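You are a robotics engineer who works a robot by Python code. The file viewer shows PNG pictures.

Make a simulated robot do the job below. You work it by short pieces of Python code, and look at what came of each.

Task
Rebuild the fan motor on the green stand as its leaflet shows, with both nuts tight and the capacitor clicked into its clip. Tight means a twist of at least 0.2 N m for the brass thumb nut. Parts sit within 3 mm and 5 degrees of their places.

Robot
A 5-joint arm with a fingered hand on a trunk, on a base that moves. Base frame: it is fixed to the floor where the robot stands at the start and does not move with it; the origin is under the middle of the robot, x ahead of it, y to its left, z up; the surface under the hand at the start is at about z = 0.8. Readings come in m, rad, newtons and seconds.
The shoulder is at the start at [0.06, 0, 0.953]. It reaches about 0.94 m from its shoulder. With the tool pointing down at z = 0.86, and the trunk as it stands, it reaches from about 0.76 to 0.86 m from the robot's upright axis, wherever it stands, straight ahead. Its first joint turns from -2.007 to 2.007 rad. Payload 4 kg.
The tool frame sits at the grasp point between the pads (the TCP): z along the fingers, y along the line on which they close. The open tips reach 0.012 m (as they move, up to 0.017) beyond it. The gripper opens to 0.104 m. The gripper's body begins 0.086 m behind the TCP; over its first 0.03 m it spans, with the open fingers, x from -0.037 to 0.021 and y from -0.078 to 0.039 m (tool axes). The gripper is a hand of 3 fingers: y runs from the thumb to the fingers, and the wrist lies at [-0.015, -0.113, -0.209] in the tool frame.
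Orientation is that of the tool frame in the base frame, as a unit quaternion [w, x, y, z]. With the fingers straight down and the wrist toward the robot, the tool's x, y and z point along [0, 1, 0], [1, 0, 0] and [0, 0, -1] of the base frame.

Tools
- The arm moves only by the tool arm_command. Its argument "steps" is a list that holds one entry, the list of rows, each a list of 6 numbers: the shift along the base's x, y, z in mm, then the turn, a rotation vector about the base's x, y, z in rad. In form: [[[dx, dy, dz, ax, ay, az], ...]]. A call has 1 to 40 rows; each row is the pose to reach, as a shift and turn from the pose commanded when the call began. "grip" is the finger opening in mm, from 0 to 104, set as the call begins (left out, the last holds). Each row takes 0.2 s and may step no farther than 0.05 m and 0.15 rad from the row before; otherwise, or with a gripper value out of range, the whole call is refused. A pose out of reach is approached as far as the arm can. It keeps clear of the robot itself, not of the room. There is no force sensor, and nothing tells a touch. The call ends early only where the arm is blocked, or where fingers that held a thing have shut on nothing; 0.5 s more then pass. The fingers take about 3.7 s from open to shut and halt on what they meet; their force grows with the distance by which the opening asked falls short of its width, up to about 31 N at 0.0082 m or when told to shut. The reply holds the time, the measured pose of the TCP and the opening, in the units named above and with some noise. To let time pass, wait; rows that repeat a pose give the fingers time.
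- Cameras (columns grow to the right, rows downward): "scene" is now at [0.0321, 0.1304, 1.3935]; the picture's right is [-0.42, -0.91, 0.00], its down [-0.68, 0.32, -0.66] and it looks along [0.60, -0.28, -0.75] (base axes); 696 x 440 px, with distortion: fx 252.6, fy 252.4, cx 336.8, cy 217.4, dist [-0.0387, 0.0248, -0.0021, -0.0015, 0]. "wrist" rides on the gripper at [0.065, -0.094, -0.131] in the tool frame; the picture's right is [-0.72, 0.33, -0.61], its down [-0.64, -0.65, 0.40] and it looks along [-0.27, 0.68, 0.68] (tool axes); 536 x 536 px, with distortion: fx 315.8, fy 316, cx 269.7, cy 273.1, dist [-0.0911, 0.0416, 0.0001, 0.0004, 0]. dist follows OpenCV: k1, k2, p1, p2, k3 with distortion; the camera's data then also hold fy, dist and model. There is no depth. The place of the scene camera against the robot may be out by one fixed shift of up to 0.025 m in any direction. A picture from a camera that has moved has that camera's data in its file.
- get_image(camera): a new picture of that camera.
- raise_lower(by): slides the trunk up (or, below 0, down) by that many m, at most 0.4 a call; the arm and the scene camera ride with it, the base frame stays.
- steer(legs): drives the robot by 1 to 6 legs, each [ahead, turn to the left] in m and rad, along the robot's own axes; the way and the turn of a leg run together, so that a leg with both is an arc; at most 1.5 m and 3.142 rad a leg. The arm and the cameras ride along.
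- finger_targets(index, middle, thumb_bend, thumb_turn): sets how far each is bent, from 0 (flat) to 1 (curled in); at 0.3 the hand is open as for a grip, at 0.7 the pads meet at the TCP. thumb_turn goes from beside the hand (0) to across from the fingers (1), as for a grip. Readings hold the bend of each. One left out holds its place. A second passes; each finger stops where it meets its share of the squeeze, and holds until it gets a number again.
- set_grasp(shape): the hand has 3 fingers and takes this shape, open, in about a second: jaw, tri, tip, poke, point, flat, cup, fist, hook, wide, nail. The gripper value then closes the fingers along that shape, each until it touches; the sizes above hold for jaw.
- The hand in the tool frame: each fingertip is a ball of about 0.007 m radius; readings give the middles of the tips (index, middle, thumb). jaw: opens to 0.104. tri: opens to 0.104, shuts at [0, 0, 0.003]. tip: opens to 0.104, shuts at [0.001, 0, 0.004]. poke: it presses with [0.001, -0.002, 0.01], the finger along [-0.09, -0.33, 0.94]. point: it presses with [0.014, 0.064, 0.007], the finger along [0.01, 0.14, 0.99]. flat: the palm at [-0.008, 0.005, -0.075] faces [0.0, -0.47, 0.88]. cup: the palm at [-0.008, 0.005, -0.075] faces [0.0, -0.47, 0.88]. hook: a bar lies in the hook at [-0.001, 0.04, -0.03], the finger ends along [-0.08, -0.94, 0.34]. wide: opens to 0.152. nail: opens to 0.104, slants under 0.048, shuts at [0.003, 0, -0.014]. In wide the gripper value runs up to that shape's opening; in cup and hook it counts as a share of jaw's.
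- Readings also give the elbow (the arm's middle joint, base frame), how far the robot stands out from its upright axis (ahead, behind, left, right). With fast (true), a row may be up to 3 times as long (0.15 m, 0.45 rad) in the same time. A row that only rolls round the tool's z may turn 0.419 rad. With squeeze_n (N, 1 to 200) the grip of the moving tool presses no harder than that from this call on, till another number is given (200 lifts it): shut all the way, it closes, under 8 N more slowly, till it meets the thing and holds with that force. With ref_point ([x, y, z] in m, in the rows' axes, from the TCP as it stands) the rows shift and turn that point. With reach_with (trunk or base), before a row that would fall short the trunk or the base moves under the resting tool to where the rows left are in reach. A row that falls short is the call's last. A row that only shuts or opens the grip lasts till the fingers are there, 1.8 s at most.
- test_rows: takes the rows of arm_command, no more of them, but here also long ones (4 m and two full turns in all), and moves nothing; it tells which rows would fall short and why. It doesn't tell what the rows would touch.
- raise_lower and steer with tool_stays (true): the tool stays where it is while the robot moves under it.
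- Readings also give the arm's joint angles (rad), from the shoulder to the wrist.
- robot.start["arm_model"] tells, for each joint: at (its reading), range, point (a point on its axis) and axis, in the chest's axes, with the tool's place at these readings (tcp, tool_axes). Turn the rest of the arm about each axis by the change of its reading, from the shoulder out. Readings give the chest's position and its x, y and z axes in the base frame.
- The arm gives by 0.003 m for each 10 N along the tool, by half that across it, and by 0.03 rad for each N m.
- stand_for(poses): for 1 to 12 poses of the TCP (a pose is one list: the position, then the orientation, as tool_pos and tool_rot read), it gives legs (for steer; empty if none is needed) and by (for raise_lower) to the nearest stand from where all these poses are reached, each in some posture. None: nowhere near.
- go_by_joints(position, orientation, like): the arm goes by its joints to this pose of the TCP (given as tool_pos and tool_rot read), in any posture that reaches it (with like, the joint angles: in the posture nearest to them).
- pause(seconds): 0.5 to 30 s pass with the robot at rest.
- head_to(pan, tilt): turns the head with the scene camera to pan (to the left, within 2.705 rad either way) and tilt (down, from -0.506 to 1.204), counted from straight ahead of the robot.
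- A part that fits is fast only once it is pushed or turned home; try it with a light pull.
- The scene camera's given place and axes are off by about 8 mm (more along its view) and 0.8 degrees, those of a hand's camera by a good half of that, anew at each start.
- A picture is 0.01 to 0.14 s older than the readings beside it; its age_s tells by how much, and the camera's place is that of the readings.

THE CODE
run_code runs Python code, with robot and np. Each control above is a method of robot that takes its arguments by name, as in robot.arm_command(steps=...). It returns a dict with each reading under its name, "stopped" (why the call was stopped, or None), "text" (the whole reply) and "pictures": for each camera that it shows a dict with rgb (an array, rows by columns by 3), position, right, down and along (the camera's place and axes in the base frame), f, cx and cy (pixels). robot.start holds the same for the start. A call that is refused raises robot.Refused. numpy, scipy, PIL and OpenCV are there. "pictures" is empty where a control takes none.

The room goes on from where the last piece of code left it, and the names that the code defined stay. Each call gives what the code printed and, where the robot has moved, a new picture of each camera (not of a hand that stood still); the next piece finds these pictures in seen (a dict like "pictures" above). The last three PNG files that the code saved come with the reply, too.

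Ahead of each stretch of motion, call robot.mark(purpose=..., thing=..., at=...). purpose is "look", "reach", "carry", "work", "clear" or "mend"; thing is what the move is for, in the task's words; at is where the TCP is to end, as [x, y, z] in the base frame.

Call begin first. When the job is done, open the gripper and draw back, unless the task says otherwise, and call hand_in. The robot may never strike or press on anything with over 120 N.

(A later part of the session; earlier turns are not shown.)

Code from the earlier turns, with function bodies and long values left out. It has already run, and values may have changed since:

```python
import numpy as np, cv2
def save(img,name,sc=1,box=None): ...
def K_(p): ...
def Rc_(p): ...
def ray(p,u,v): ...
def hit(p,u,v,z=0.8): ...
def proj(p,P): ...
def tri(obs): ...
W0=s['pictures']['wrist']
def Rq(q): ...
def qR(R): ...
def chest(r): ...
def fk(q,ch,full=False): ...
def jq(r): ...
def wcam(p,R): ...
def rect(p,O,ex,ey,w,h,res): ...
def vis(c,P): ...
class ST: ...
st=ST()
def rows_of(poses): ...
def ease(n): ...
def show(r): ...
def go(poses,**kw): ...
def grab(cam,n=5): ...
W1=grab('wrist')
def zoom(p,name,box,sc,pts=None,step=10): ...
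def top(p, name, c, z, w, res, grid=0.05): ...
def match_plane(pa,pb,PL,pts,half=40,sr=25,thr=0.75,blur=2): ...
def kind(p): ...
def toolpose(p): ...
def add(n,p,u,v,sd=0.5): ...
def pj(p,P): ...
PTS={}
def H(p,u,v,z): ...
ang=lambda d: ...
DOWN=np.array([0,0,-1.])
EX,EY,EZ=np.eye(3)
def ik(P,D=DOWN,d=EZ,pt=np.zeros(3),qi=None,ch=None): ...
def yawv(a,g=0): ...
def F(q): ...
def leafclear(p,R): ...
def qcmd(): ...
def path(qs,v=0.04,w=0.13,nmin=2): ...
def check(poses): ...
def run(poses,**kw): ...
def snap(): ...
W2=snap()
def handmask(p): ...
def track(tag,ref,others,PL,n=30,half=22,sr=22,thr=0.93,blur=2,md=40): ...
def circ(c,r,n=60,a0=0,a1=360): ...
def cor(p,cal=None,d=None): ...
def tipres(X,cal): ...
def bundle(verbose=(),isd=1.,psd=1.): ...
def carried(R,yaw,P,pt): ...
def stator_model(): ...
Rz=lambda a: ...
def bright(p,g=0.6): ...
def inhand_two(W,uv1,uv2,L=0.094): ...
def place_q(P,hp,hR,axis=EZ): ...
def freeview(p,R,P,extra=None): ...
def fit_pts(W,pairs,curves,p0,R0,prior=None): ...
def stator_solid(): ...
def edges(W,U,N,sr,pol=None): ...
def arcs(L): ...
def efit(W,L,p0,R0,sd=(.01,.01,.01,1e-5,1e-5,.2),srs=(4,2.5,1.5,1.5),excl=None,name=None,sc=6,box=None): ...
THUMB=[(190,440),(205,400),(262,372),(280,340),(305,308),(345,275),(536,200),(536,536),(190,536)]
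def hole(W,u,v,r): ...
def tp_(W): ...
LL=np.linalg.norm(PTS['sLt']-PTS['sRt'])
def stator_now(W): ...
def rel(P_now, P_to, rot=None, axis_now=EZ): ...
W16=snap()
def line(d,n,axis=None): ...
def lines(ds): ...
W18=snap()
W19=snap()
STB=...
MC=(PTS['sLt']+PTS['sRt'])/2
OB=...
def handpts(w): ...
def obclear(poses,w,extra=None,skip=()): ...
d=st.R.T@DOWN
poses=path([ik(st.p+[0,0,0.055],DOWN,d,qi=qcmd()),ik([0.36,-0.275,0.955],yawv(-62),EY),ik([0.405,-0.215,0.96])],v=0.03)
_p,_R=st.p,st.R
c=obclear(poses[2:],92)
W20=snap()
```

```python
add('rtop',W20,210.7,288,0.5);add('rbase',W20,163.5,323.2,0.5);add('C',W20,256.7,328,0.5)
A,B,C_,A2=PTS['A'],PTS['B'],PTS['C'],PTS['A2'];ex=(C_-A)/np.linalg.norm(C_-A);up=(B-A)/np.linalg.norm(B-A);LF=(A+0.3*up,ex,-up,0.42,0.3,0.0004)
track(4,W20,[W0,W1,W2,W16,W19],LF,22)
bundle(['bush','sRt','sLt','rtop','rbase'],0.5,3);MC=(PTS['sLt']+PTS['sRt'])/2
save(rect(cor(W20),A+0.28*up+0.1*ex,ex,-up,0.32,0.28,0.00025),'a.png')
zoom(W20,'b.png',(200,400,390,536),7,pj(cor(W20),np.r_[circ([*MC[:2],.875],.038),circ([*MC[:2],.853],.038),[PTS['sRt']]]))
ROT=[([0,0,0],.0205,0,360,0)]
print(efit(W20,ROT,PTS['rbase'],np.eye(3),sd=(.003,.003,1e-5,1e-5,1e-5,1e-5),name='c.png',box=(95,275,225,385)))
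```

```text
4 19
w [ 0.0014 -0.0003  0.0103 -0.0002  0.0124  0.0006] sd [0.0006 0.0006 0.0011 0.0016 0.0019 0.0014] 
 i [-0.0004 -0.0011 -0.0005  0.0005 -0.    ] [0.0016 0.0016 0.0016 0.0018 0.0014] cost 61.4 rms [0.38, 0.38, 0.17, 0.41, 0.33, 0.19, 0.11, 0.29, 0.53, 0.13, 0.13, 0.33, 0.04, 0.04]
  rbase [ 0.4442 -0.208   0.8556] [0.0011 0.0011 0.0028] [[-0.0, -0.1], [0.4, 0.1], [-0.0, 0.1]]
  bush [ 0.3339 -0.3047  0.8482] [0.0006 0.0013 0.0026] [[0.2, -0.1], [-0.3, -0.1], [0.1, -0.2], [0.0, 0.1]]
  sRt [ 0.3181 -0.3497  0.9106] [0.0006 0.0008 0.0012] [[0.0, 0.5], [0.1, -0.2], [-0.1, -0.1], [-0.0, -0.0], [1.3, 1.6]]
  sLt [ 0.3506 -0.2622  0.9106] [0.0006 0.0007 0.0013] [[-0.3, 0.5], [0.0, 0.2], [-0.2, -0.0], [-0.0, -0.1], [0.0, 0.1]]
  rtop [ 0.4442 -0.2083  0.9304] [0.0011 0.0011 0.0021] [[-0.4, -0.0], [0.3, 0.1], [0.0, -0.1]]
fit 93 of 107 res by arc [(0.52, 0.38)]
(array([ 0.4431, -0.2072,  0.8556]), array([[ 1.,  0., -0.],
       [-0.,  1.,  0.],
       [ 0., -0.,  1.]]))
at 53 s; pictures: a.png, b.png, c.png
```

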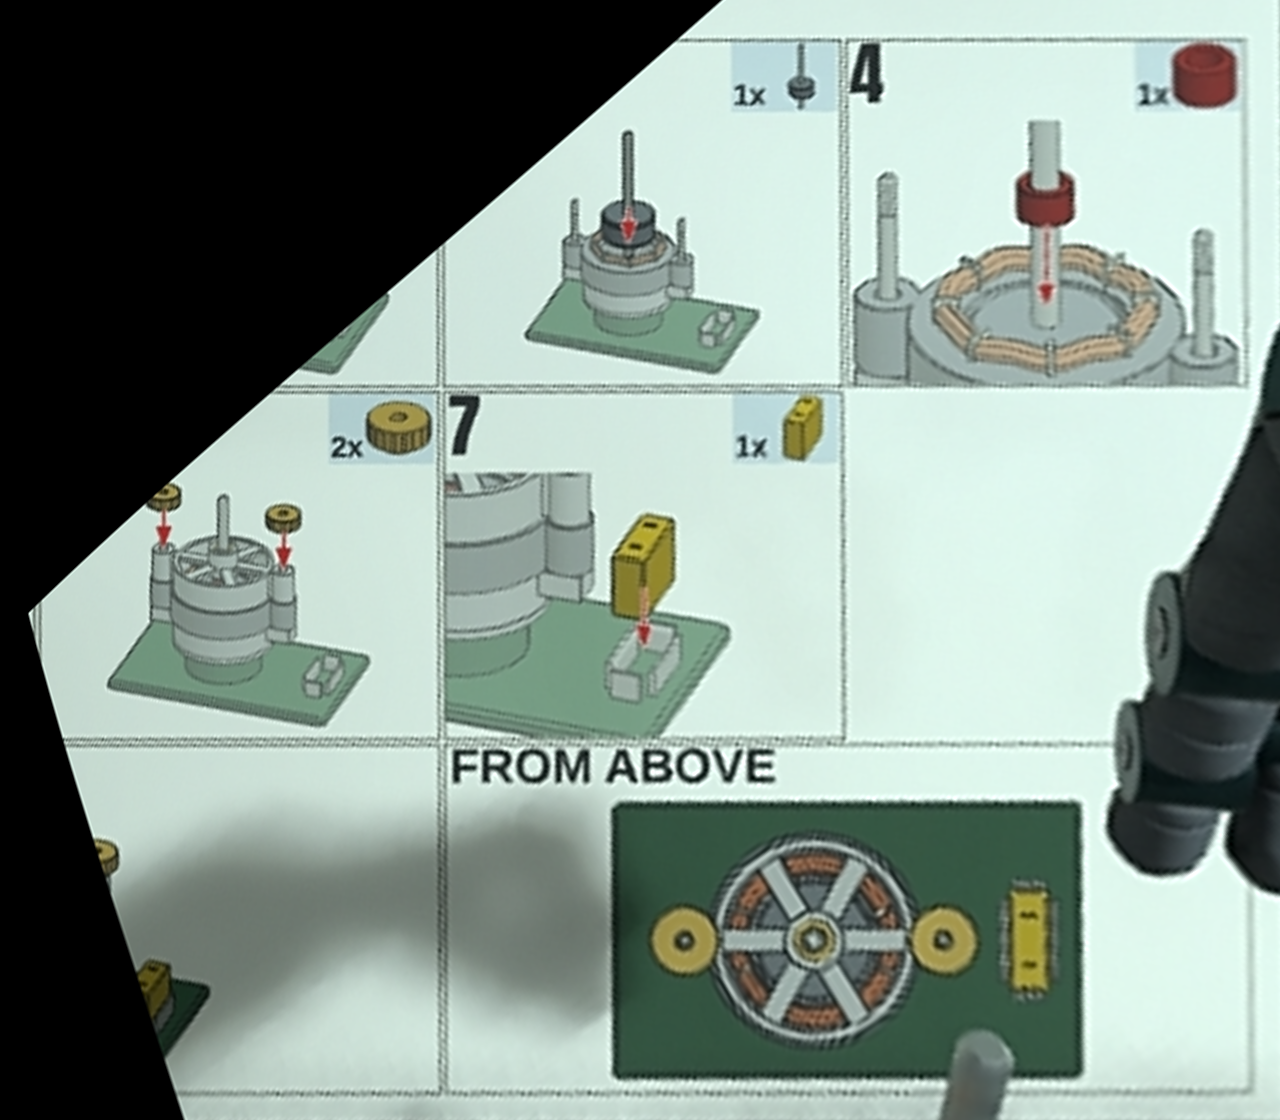

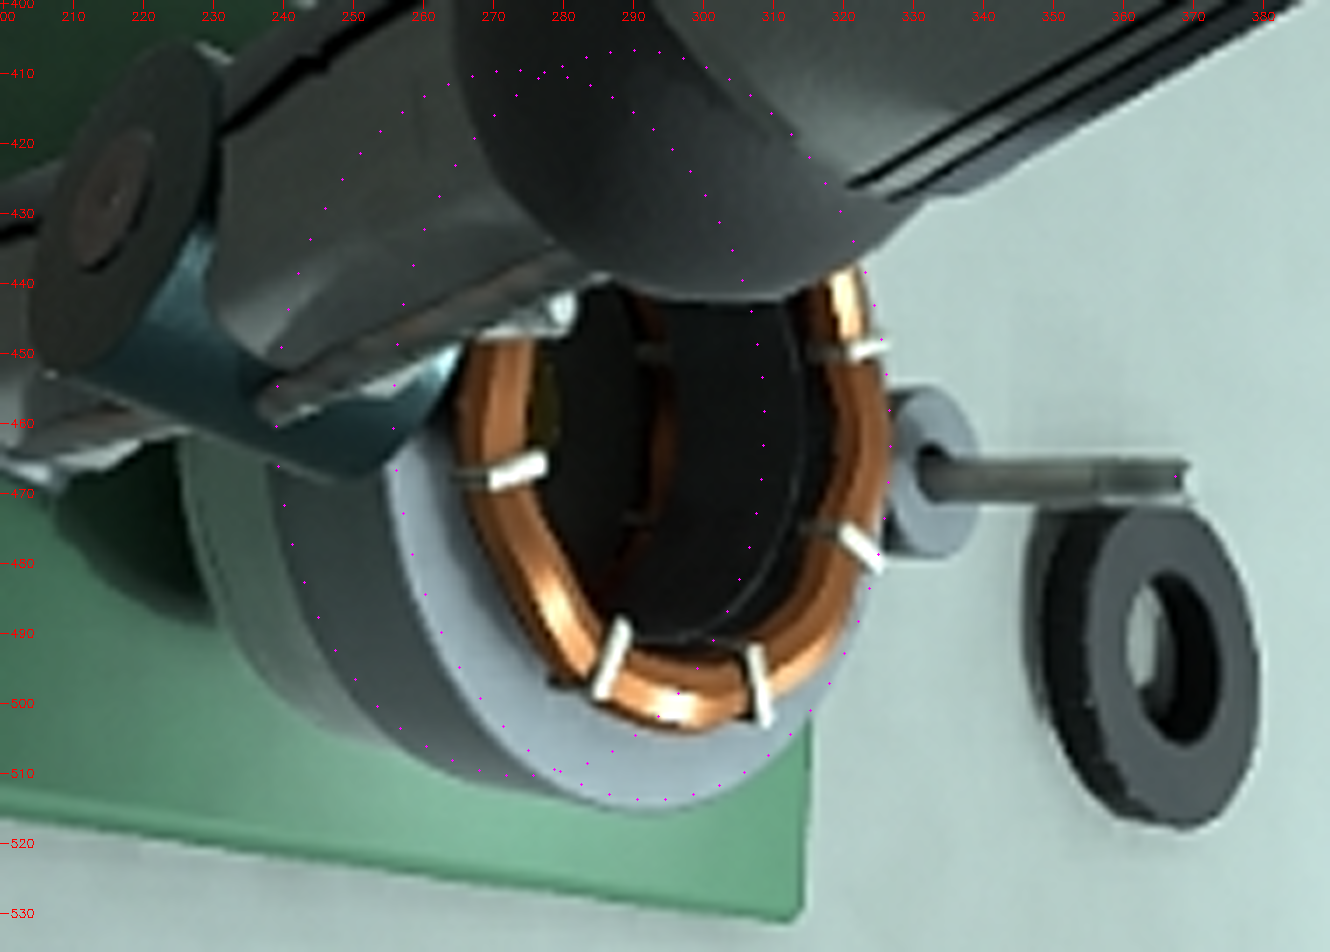

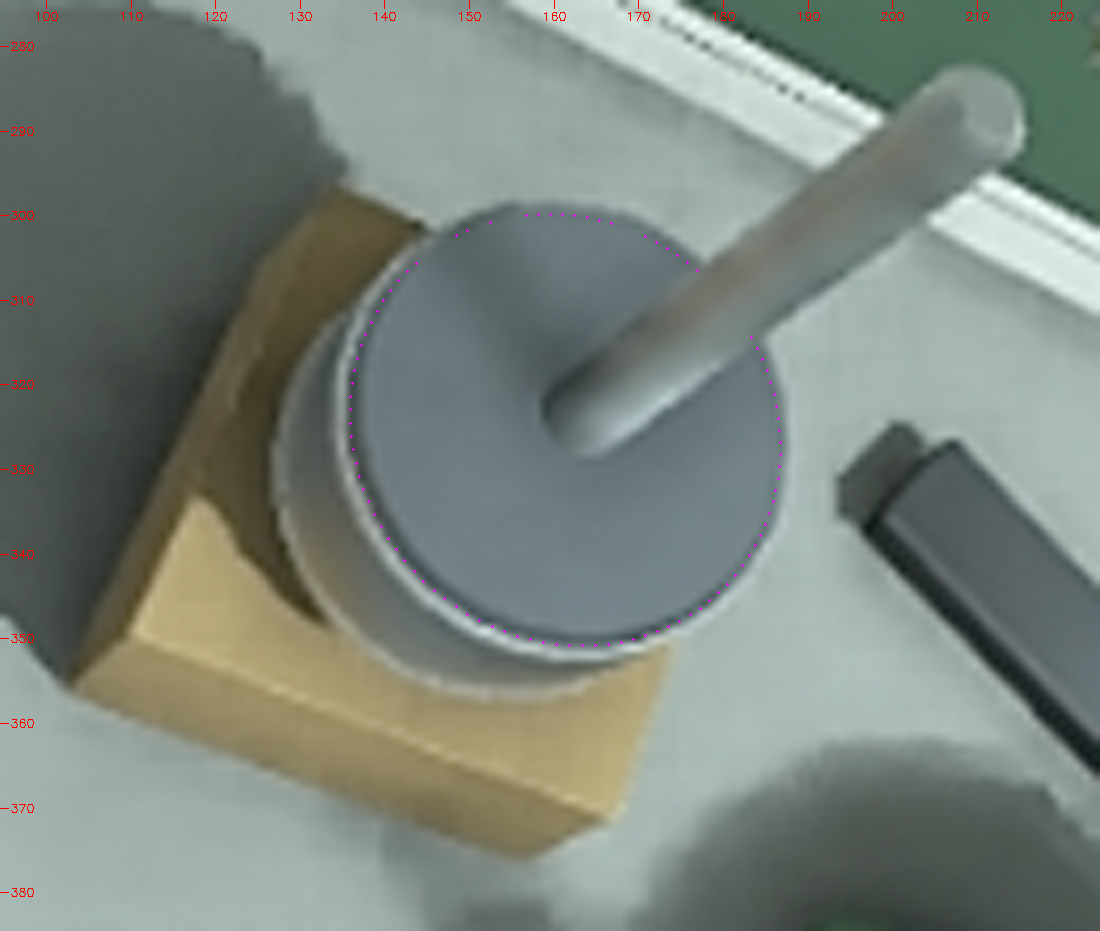

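```python
RG_=np.array([-0.002,0.0005,0]);RP=np.array([0.4440,-0.2080,0.912])
poses=path([ik(RP+[-0.006,-0.001,0.032],pt=RG_),ik(RP,pt=RG_)],v=0.02);obclear(poses,50)
run(poses,grip=40);W21=snap()
go([(st.p,st.R)],grip=0,squeeze_n=14);W22=snap()
ROT=[([0,0,0],.021,0,360,0)]
save(np.hstack([W21['rgb'][250:440,160:330],W22['rgb'][250:440,160:330]]),'a.png',4)
```

```text
obstacle clearance (0.0122, 'shaft', 2)
7 rows; every row is in reach ; leaflet clearance 0.051 minz 0.912
t 54.4 stopped None pos [0.4466, -0.2054, 0.9117] cmd [ 0.4446 -0.206   0.912 ] roterr [ 0.001  -0.0017  0.0006] w 0.0397 
 q [0.525, -0.079, 0.0, 2.262, 0.0, 0.311, 0.002] base [0.0007, 0.0033, 0.004] chest [-0.0002, -0.0, 0.9535] 
 tips [[0.006, 0.0275, 0.0036], [-0.0114, 0.0271, 0.0035], [0.0004, -0.0272, 0.0033]] bend [0.55, 0.55, 0.54, 1.0]
pic 21 true-cmd mm [0.4855 0.9115 0.3219] rot [ 0.0005 -0.0036 -0.0008]
t 56.5 stopped None pos [0.4464, -0.2053, 0.9116] cmd [ 0.4446 -0.206   0.912 ] roterr [ 0.001  -0.0017 -0.0004] w 0.0002 
 q [0.525, -0.079, 0.0, 2.262, 0.0, 0.311, 0.002] base [0.0007, 0.0033, 0.004] chest [-0.0002, -0.0, 0.9535] 
 tips [[0.0062, 0.0034, 0.003], [-0.0111, 0.0027, 0.004], [0.0002, -0.0103, 0.0019]] bend [0.71, 0.71, 0.68, 1.0]
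pic 22 true-cmd mm [0.3158 0.946  0.1689] rot [ 0.0008 -0.0032 -0.0009]
at 57 s; pictures: scene, wrist, a.png
```

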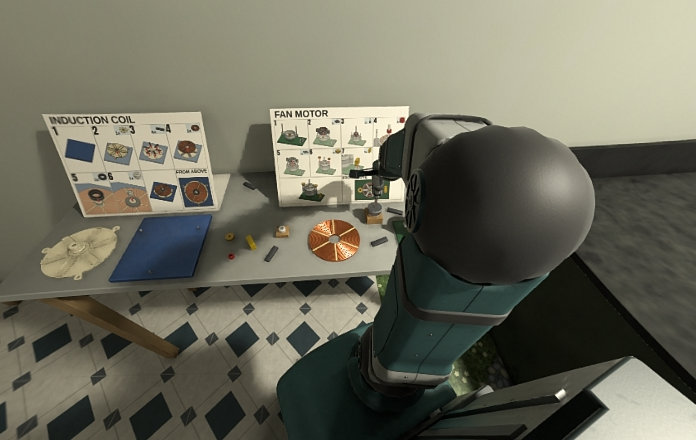

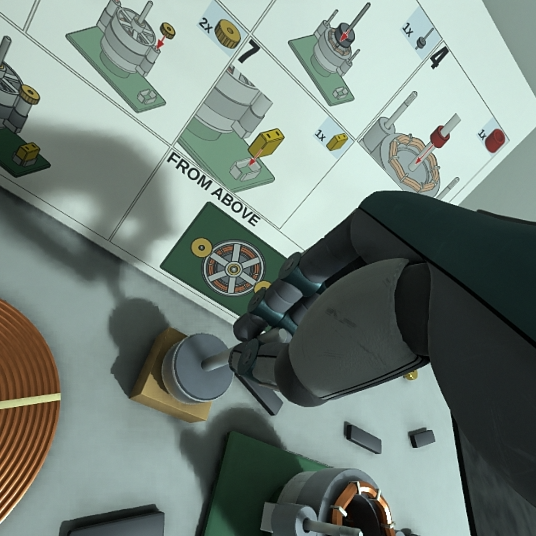

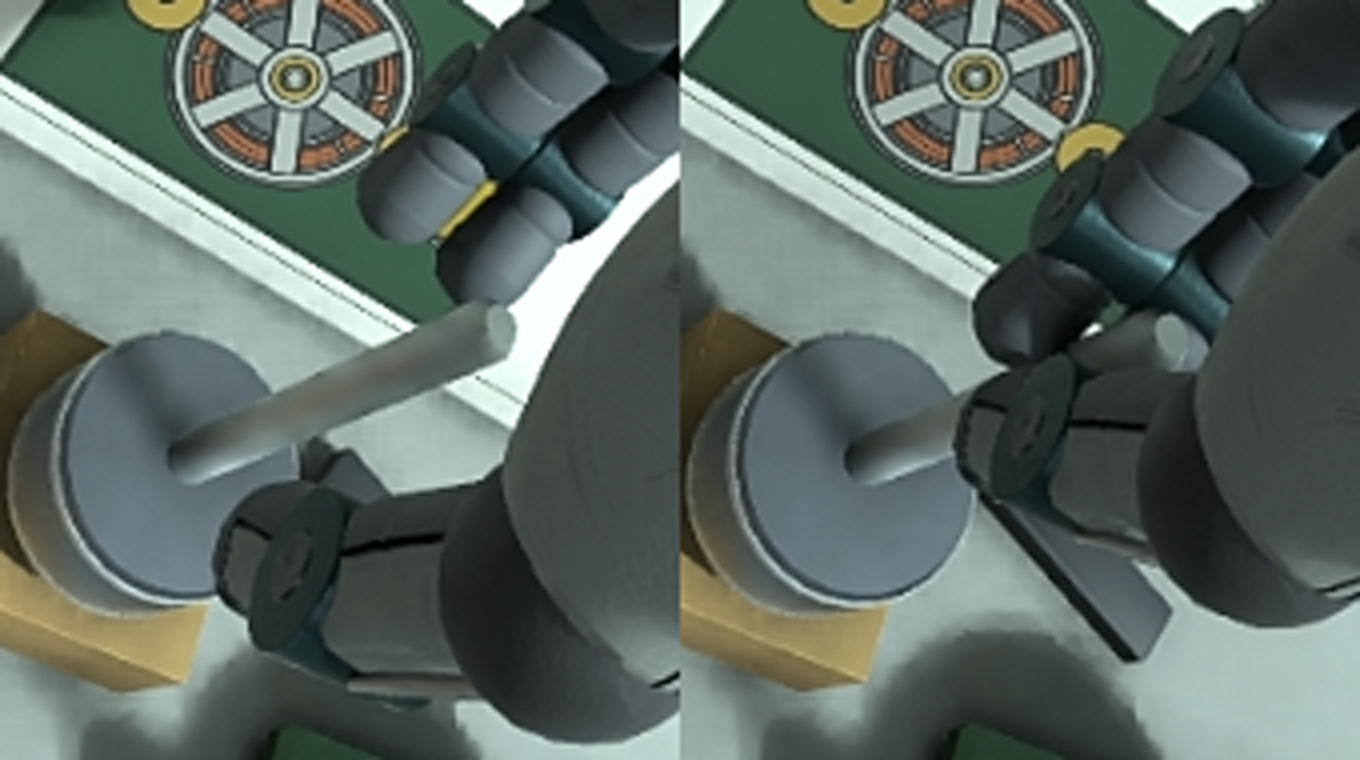

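```python
robot.mark(purpose='carry',thing='rotor',at=[float(MC[0]),float(MC[1]),0.932])
run(lines([[0,0,3],[0,0,8],[0,0,12]]));W23=snap()
save(np.hstack([W22['rgb'][250:440,130:330],W23['rgb'][250:440,130:330]]),'a.png',3.5)
```

```text
3 rows; every row is in reach ; leaflet clearance 0.052 minz 0.915
t 57.6 stopped None pos [0.4436, -0.2056, 0.9248] cmd [ 0.4446 -0.206   0.924 ] roterr [-0.0017 -0.001  -0.0002] w 0.0001 
 q [0.525, -0.099, 0.0, 2.243, 0.0, 0.351, 0.0] base [0.0007, 0.0033, 0.004] chest [-0.0004, 0.0001, 0.9536] 
 tips [[0.0073, 0.0025, 0.003], [-0.0115, -0.0001, 0.0024], [-0.0006, -0.0041, 0.0011]] bend [0.71, 0.72, 0.72, 1.0]
pic 23 true-cmd mm [0.3508 0.7481 2.0062] rot [ 0.0013 -0.0028 -0.0018]
at 58 s; pictures: scene, wrist, a.png
```

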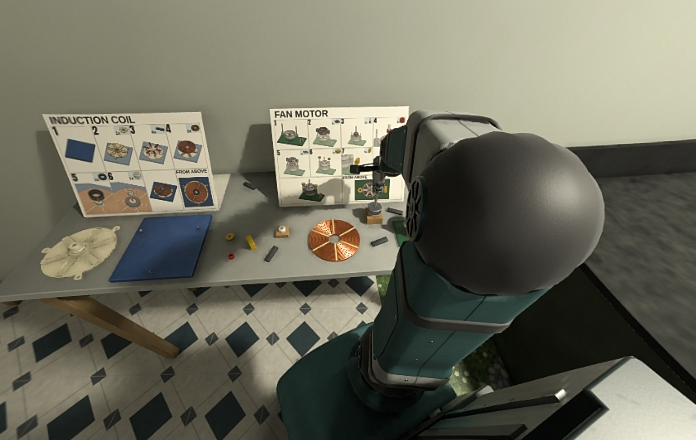

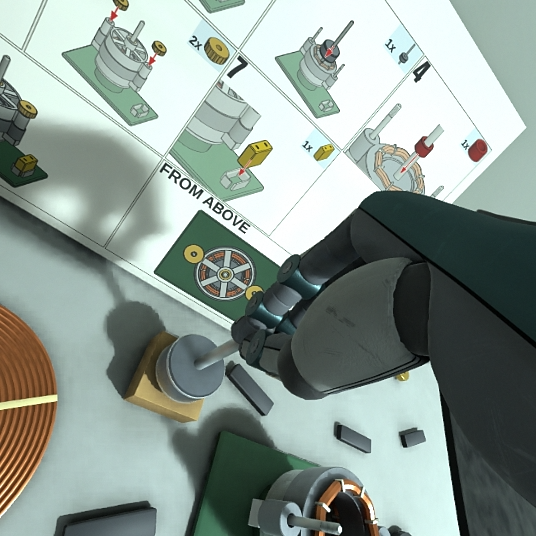

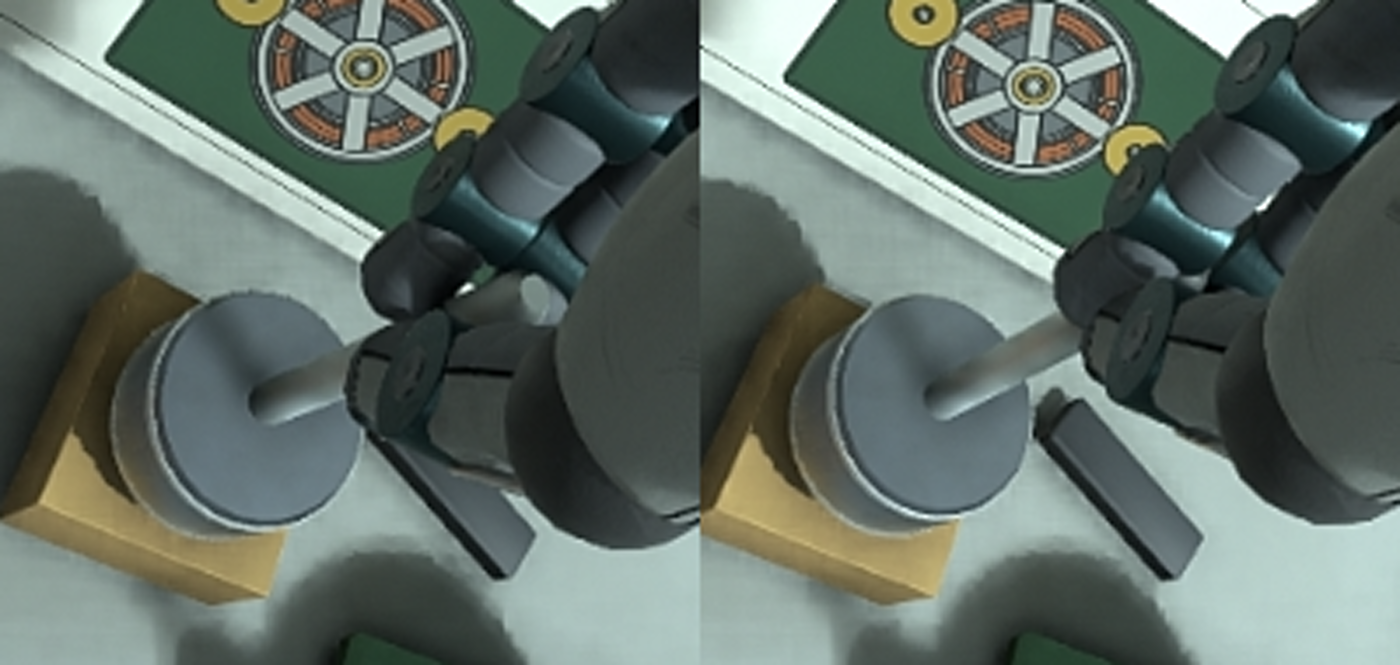

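```python
robot.mark(purpose='mend',thing='rotor',at=[0.444,-0.208,0.918])
go(lines([[0,0,-3],[0,0,-6]]))
r=robot.set_grasp(shape='tip');st.r=r;show(r)
go([(st.p,st.R)],grip=26);W24=snap()
c,_=efit(W24,ROT,PTS['rbase'],np.eye(3),sd=(.003,.003,1e-5,1e-5,1e-5,1e-5),excl=[[(220,370),(260,350),(300,420),(220,420)]]);p,R=tp_(W24);print(c,R.T@(c-p))
for W in(W21,W22):
    c2,_=efit(W,ROT,PTS['rbase'],np.eye(3),sd=(.003,.003,1e-5,1e-5,1e-5,1e-5),excl=[[(212,370),(260,340),(300,420),(212,420)]]);p,R=tp_(W);print(c2,R.T@(c2-p))
zoom(bright(W24,.75),'a.png',(150,240,350,440),6)
```

```text
t 58.3 stopped None pos [0.444, -0.2057, 0.9226] cmd [ 0.4446 -0.206   0.918 ] roterr [-0.0015 -0.0055 -0.0003] w 0.0001 
 q [0.527, -0.096, 0.0, 2.25, 0.0, 0.337, 0.0] base [0.0007, 0.0033, 0.004] chest [-0.0007, 0.0002, 0.9537] 
 tips [[0.0068, 0.0017, 0.0046], [-0.01, 0.0002, 0.0038], [-0.0006, -0.0041, 0.0011]] bend [0.71, 0.72, 0.71, 1.0]
t 59.2 stopped None pos [0.4447, -0.2043, 0.9185] cmd [ 0.4446 -0.206   0.918 ] roterr [-0.0007 -0.0027 -0.0003] w 0.0953 
 q [0.525, -0.091, 0.0, 2.253, 0.0, 0.33, 0.002] base [0.0007, 0.0033, 0.004] chest [-0.0003, -0.0, 0.9535] 
 tips [[0.0018, 0.0561, 0.0032], [-0.0091, -0.0058, -0.0438], [0.0, -0.054, 0.0036]] bend [0.33, 0.92, 0.33, 0.98]
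t 61.5 stopped None pos [0.4447, -0.2043, 0.9186] cmd [ 0.4446 -0.206   0.918 ] roterr [-0.0007 -0.0027 -0.0003] w 0.0251 
 q [0.525, -0.091, 0.0, 2.253, 0.0, 0.33, 0.002] base [0.0007, 0.0033, 0.004] chest [-0.0003, -0.0, 0.9535] 
 tips [[0.0011, 0.0188, 0.0043], [-0.0086, -0.0037, -0.0468], [0.0, -0.0208, 0.0039]] bend [0.6, 0.93, 0.59, 1.0]
pic 24 true-cmd mm [-0.8617  2.139  -0.0495] rot [ 0.0002 -0.0014 -0.0012]
fit 86 of 109 res by arc [(0.02, 0.35)]
[ 0.4432 -0.2045  0.8556] [-0.0009 -0.0002  0.0624]
fit 74 of 109 res by arc [(0.01, 0.24)]
[ 0.4439 -0.2066  0.8556] [-0.002  -0.0004  0.0567]
fit 80 of 109 res by arc [(0.25, 0.37)]
[ 0.4435 -0.206   0.8556] [-0.0016 -0.0009  0.0566]
at 61 s; pictures: scene, wrist, a.png
```

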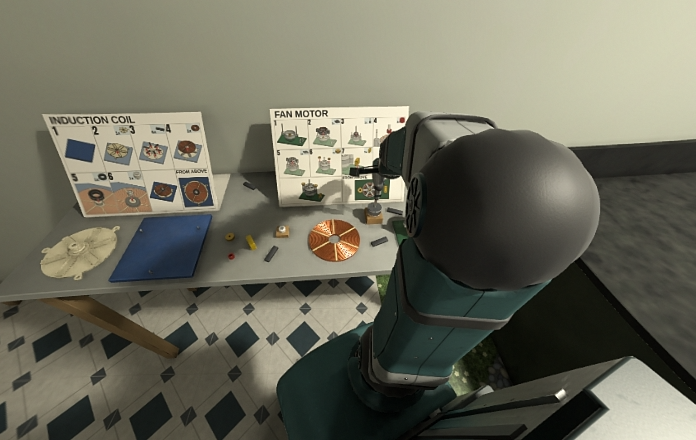

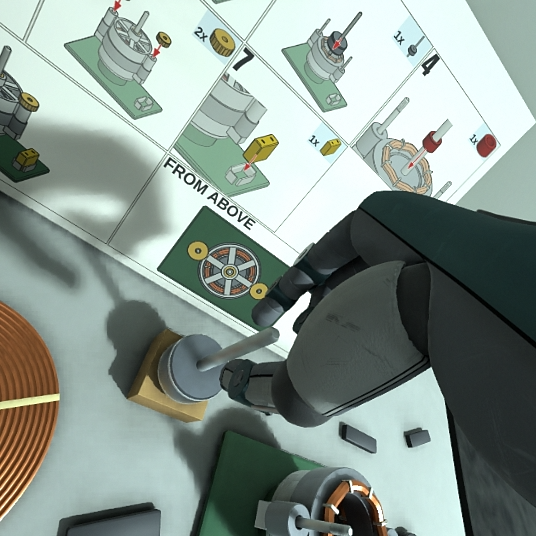

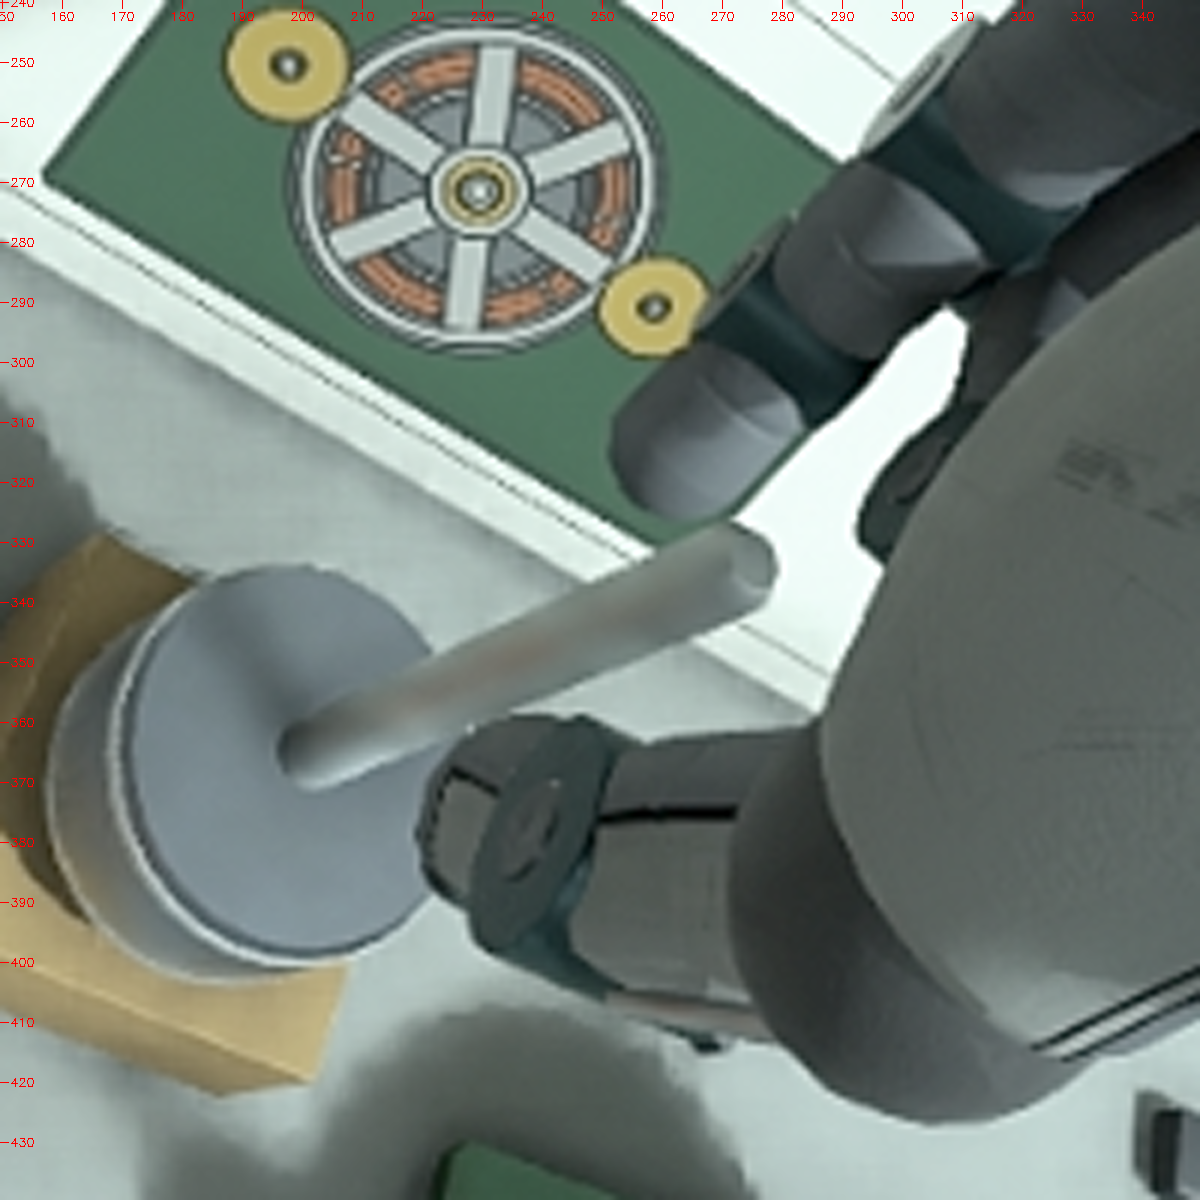

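```python
p,R=tp_(W24);print(pj(cor(W24),p+np.array(st.r['fingertips'])@R.T));t_=R.T@(H(W24,274.5,334,0.9304)-p);print(t_)
s_=t_*0.75+0.25*(R.T@(c-p));dxy=R@np.array([s_[0]-0.0005,s_[1]+0.0005,0]);print(dxy)
go(lines([dxy*500+[0,0,-2],dxy*1e3+[0,0,-4]]))
go([(st.p,st.R)],grip=0,squeeze_n=16);W25=snap()
robot.mark(purpose='carry',thing='rotor',at=[float(MC[0]),float(MC[1]),0.934])
go(lines([[0,0,3],[0,0,8],[0,0,12]]));W26=snap()
save(np.hstack([bright(W25,.75)['rgb'][250:440,130:330],bright(W26,.75)['rgb'][250:440,130:330]]),'a.png',3.5)
```

```text
[[261.9933 313.6731]
 [336.2016 328.9518]
 [236.4386 376.1835]]
[-0.0017  0.0006 -0.0125]
[-0.0003 -0.0022 -0.    ]
t 62.3 stopped None pos [0.4447, -0.2087, 0.9137] cmd [ 0.4443 -0.2082  0.914 ] roterr [-0.0027  0.0007  0.0024] w 0.0234 
 q [0.531, -0.082, 0.0, 2.258, 0.0, 0.318, -0.002] base [0.0007, 0.0033, 0.004] chest [-0.0004, 0.0001, 0.9535] 
 tips [[0.0011, 0.0188, 0.0043], [-0.0086, -0.0037, -0.0468], [0.0, -0.0208, 0.0039]] bend [0.6, 0.93, 0.61, 1.0]
t 63.8 stopped None pos [0.4446, -0.2086, 0.9136] cmd [ 0.4443 -0.2082  0.914 ] roterr [-0.0027  0.0007  0.0024] w 0.0015 
 q [0.531, -0.082, 0.0, 2.258, 0.0, 0.318, -0.002] base [0.0007, 0.0033, 0.004] chest [-0.0003, 0.0001, 0.9535] 
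 tips [[0.0046, 0.0025, 0.003], [-0.0085, -0.0038, -0.0521], [-0.0019, -0.0046, 0.0009]] bend [0.72, 0.96, 0.72, 1.0]
pic 25 true-cmd mm [-0.3902  0.4926  1.2154] rot [-0.0011 -0.0021  0.0025]
t 64.9 stopped None pos [0.4437, -0.2079, 0.9262] cmd [ 0.4443 -0.2082  0.926 ] roterr [-0.0027  0.0007  0.0027] w 0.0007 
 q [0.531, -0.099, 0.0, 2.239, 0.0, 0.354, -0.002] base [0.0007, 0.0033, 0.004] chest [-0.0003, 0.0001, 0.9535] 
 tips [[0.0033, 0.0001, 0.0016], [-0.0092, -0.0024, -0.0594], [-0.0064, -0.0034, 0.0006]] bend [0.72, 1.0, 0.71, 1.0]
pic 26 true-cmd mm [0.1641 0.5326 0.5881] rot [-0.0018 -0.0022  0.0014]
at 65 s; pictures: scene, wrist, a.png
```

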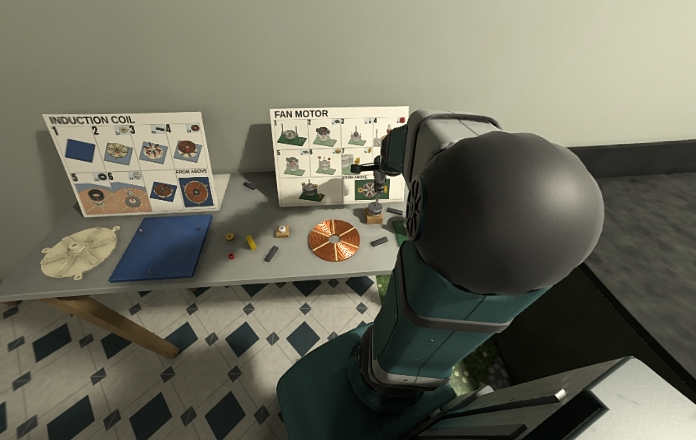

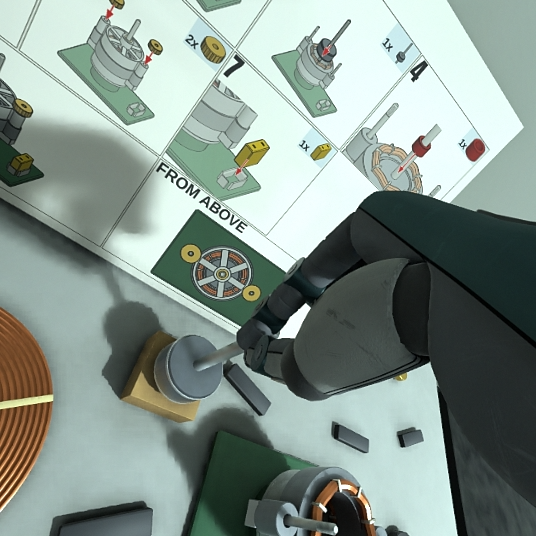

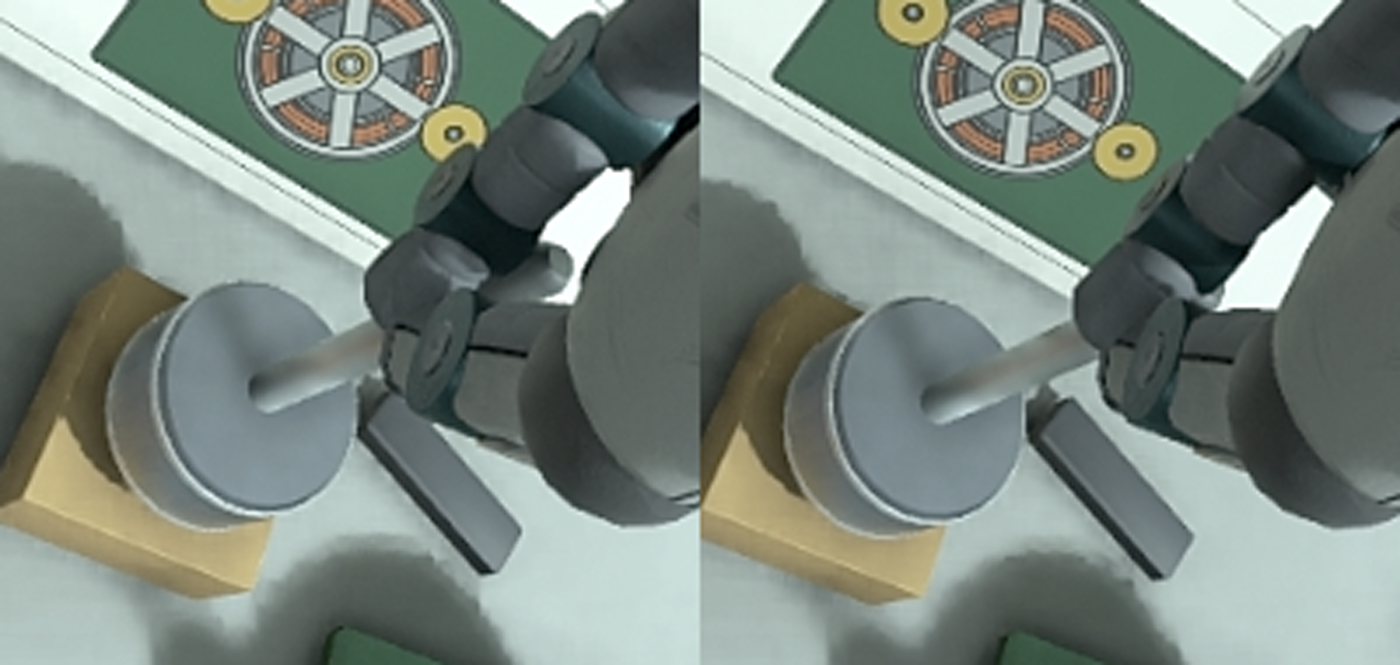

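```python
def intool(W,u,v,zt):
    p,R=tp_(W);c=cor(W);o=R.T@(c['position']-p);d=R.T@ray(c,u,v);return o+d*(zt-o[2])/d[2]
for zt in(-0.022,-0.018,-0.014):print(zt,intool(W21,283.7,332,zt),intool(W22,282.3,335,zt),intool(W25,288.7,326.5,zt+.002))
robot.mark(purpose='mend',thing='rotor',at=[0.444,-0.208,0.914])
go([(st.p,st.R)],grip=22,squeeze_n=5)
go(lines([[0,0,-6],[0,0,-12]]));W27=snap()
p,R=tp_(W27);zoom(bright(W27,.75),'a.png',(200,280,320,400),10,pj(cor(W27),p+np.array(st.r['fingertips']+[[0.0005,0,z] for z in np.arange(-.016,.06,.004)])@R.T))
```

```text
-0.022 [-0.0004 -0.0025 -0.022 ] [-0.0003 -0.0044 -0.022 ] [-0.0032  0.0036 -0.02  ]
-0.018 [-0.0028  0.0007 -0.018 ] [-0.0027 -0.0012 -0.018 ] [-0.0056  0.007  -0.016 ]
-0.014 [-0.0052  0.0039 -0.014 ] [-0.0051  0.0019 -0.014 ] [-0.0081  0.0104 -0.012 ]
t 66.2 stopped None pos [0.4437, -0.2078, 0.926] cmd [ 0.4443 -0.2082  0.926 ] roterr [-0.0027  0.0007  0.0027] w 0.0228 
 q [0.529, -0.099, 0.0, 2.239, 0.0, 0.354, -0.002] base [0.0007, 0.0033, 0.004] chest [-0.0003, 0.0001, 0.9535] 
 tips [[-0.0004, 0.0199, 0.0037], [-0.0091, -0.0031, -0.0484], [0.0001, -0.0186, 0.002]] bend [0.59, 0.93, 0.61, 1.0]
t 67.0 stopped None pos [0.4452, -0.2085, 0.9129] cmd [ 0.4443 -0.2082  0.914 ] roterr [-0.0027  0.0007  0.0027] w 0.0228 
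 q [0.531, -0.08, 0.0, 2.258, 0.0, 0.314, -0.003] base [0.0007, 0.0033, 0.004] chest [-0.0002, -0.0, 0.9535] 
 tips [[0.0, 0.0195, 0.0043], [-0.0089, -0.0032, -0.047], [0.0001, -0.0186, 0.002]] bend [0.59, 0.93, 0.61, 1.0]
pic 27 true-cmd mm [-0.3753  1.383  -0.1715] rot [-0.0009 -0.0028  0.0021]
at 67 s; pictures: scene, wrist, a.png
```

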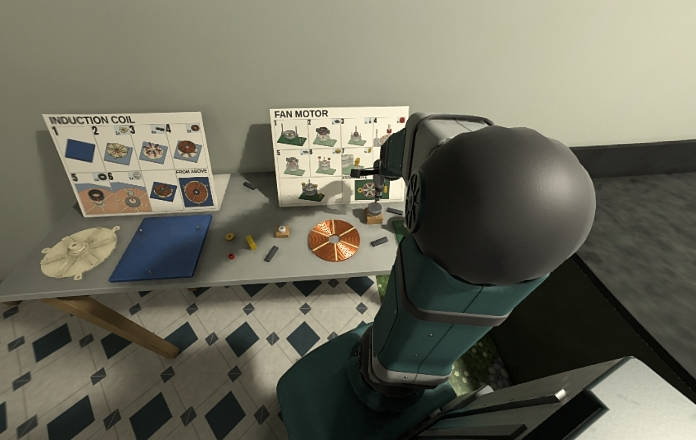

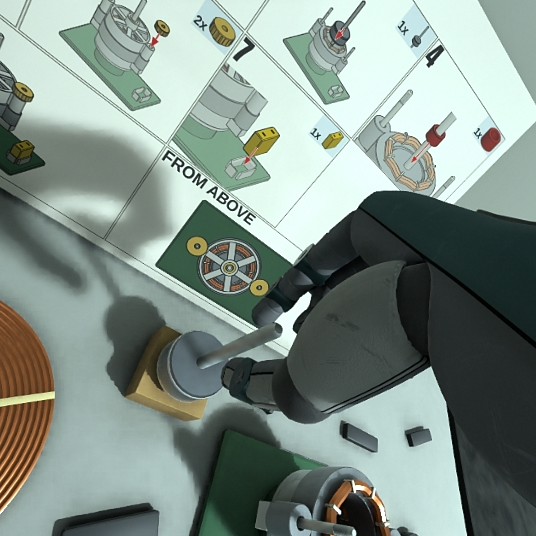

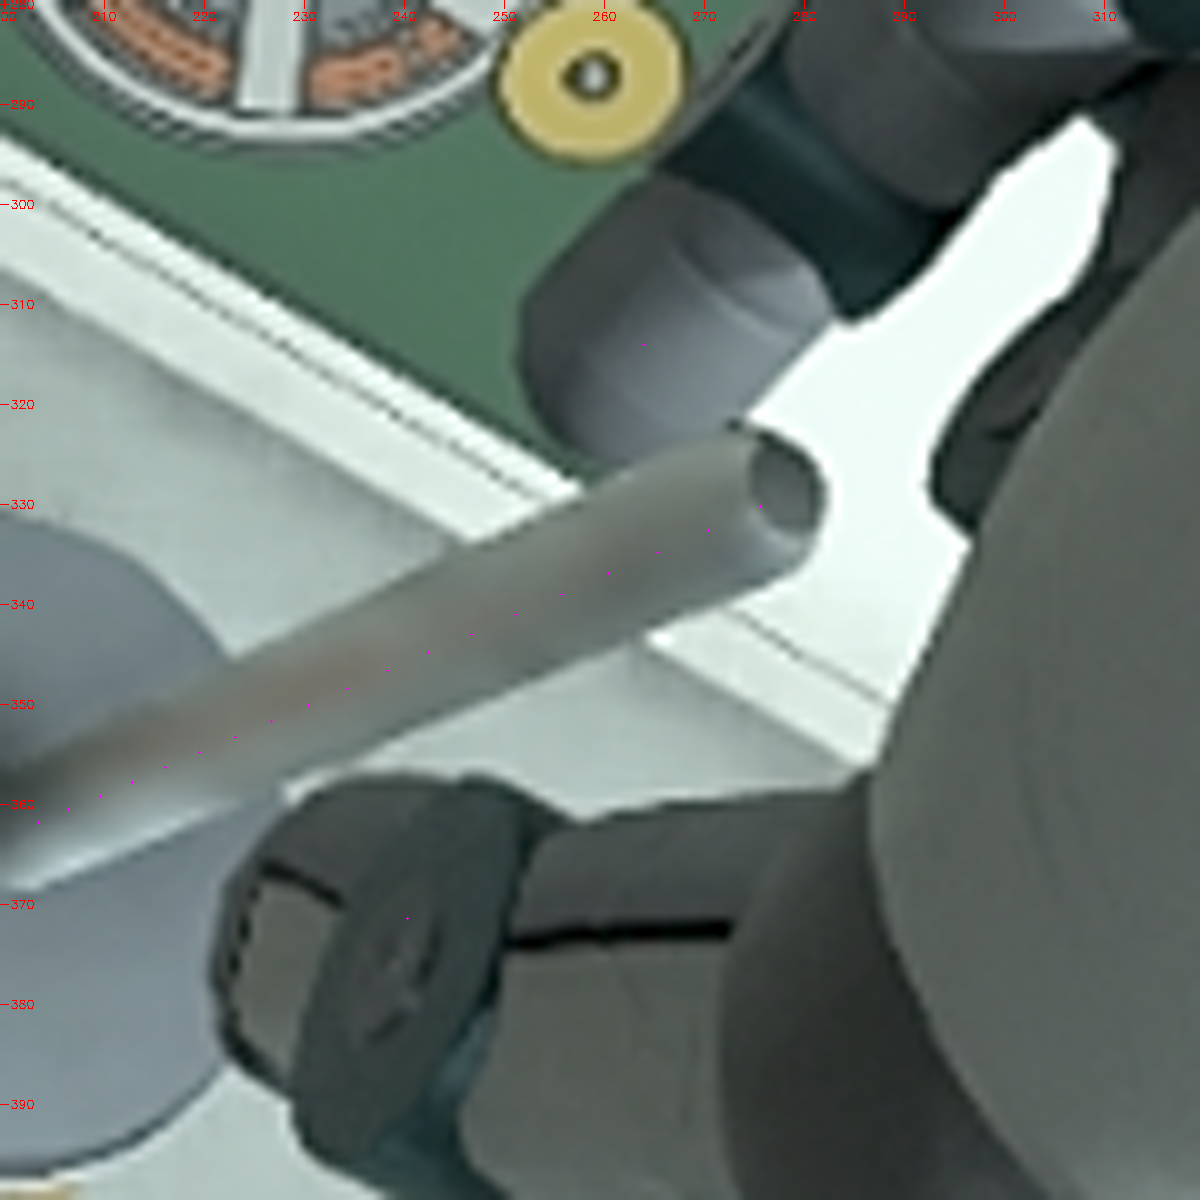

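```python
print(intool(W27,277.8,328,-0.0168))
go([(st.p,st.R)]*2,grip=3,squeeze_n=5);W28=snap()
p,R=tp_(W28);zoom(bright(W28,.75),'a.png',(200,280,320,400),8,pj(cor(W28),p+np.array(st.r['fingertips']+[[0.0005,0,z] for z in np.arange(-.016,.06,.004)])@R.T))
```

```text
[ 0.0003  0.0012 -0.0168]
t 68.7 stopped None pos [0.4452, -0.2085, 0.9127] cmd [ 0.4443 -0.2082  0.914 ] roterr [-0.0027  0.0007  0.0027] w 0.0046 
 q [0.531, -0.08, 0.0, 2.258, 0.0, 0.314, -0.003] base [0.0007, 0.0033, 0.004] chest [-0.0003, -0.0, 0.9535] 
 tips [[0.0014, 0.0068, 0.0045], [-0.0093, -0.0033, -0.0549], [0.0003, -0.0107, 0.0033]] bend [0.69, 0.97, 0.67, 1.0]
pic 28 true-cmd mm [-0.3887  1.3858 -0.2787] rot [-0.0009 -0.0027  0.002 ]
at 69 s; pictures: scene, wrist, a.png
```

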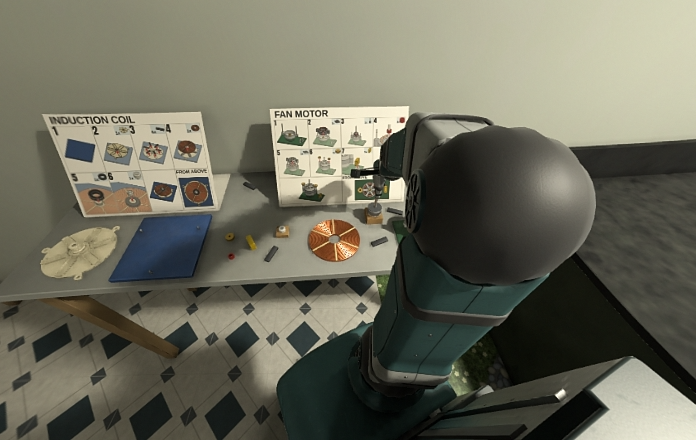

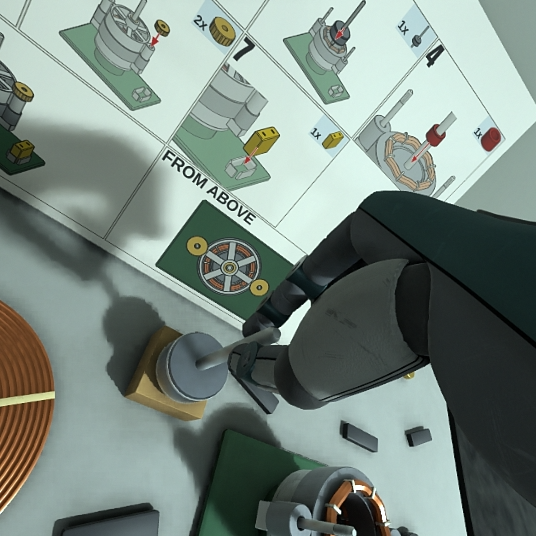

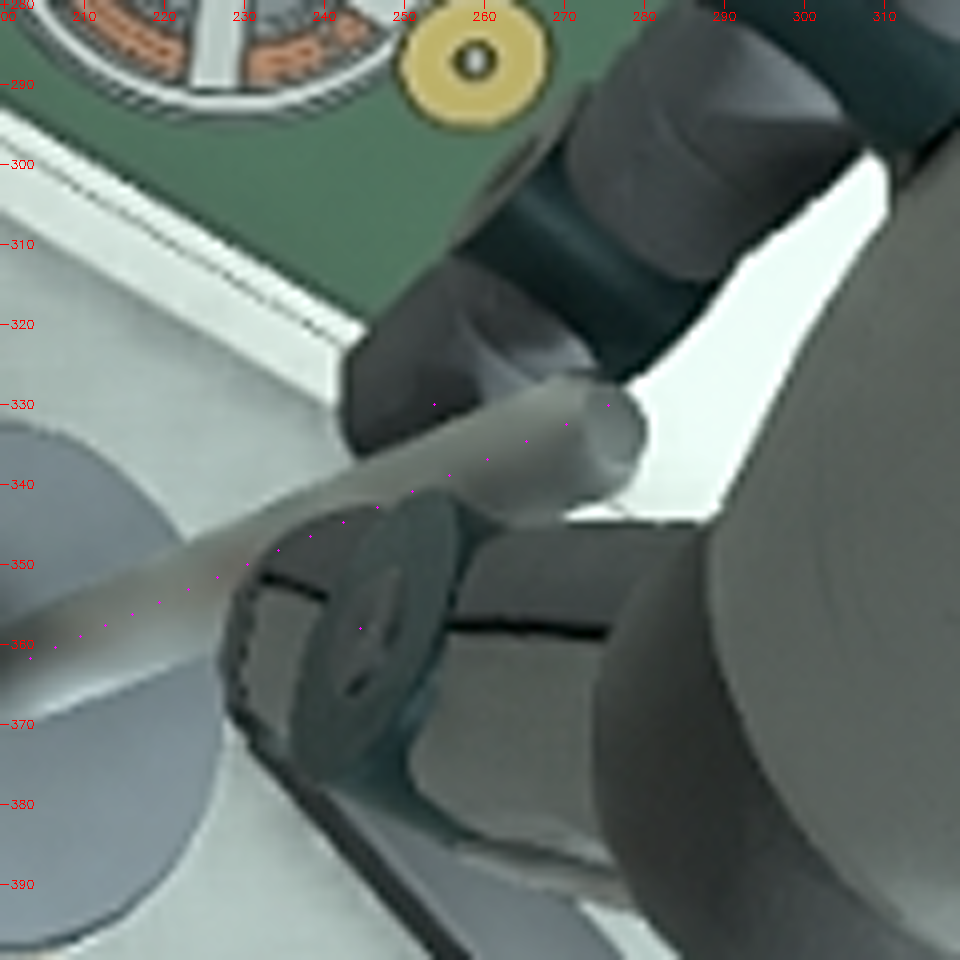

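```python
robot.mark(purpose='carry',thing='rotor',at=[float(MC[0]),float(MC[1]),0.934])
go(lines([[0,0,2],[0,0,6],[0,0,11],[0,0,14]]));W29=snap()
save(np.hstack([bright(W28,.75)['rgb'][280:420,140:300],bright(W29,.75)['rgb'][280:420,140:300]]),'a.png',4.5)
```

```text
t 69.9 stopped None pos [0.4432, -0.2091, 0.928] cmd [ 0.4443 -0.2082  0.928 ] roterr [-0.0035 -0.002   0.0025] w 0.0045 
 q [0.531, -0.103, 0.0, 2.234, 0.0, 0.361, -0.003] base [0.0007, 0.0033, 0.004] chest [-0.0002, -0.0, 0.9535] 
 tips [[0.0014, 0.0068, 0.0045], [-0.0093, -0.0032, -0.056], [0.0003, -0.0107, 0.0033]] bend [0.69, 0.99, 0.67, 1.0]
pic 29 true-cmd mm [-0.1884  0.3614  0.546 ] rot [-0.0015 -0.0018  0.0011]
at 70 s; pictures: scene, wrist, a.png
```

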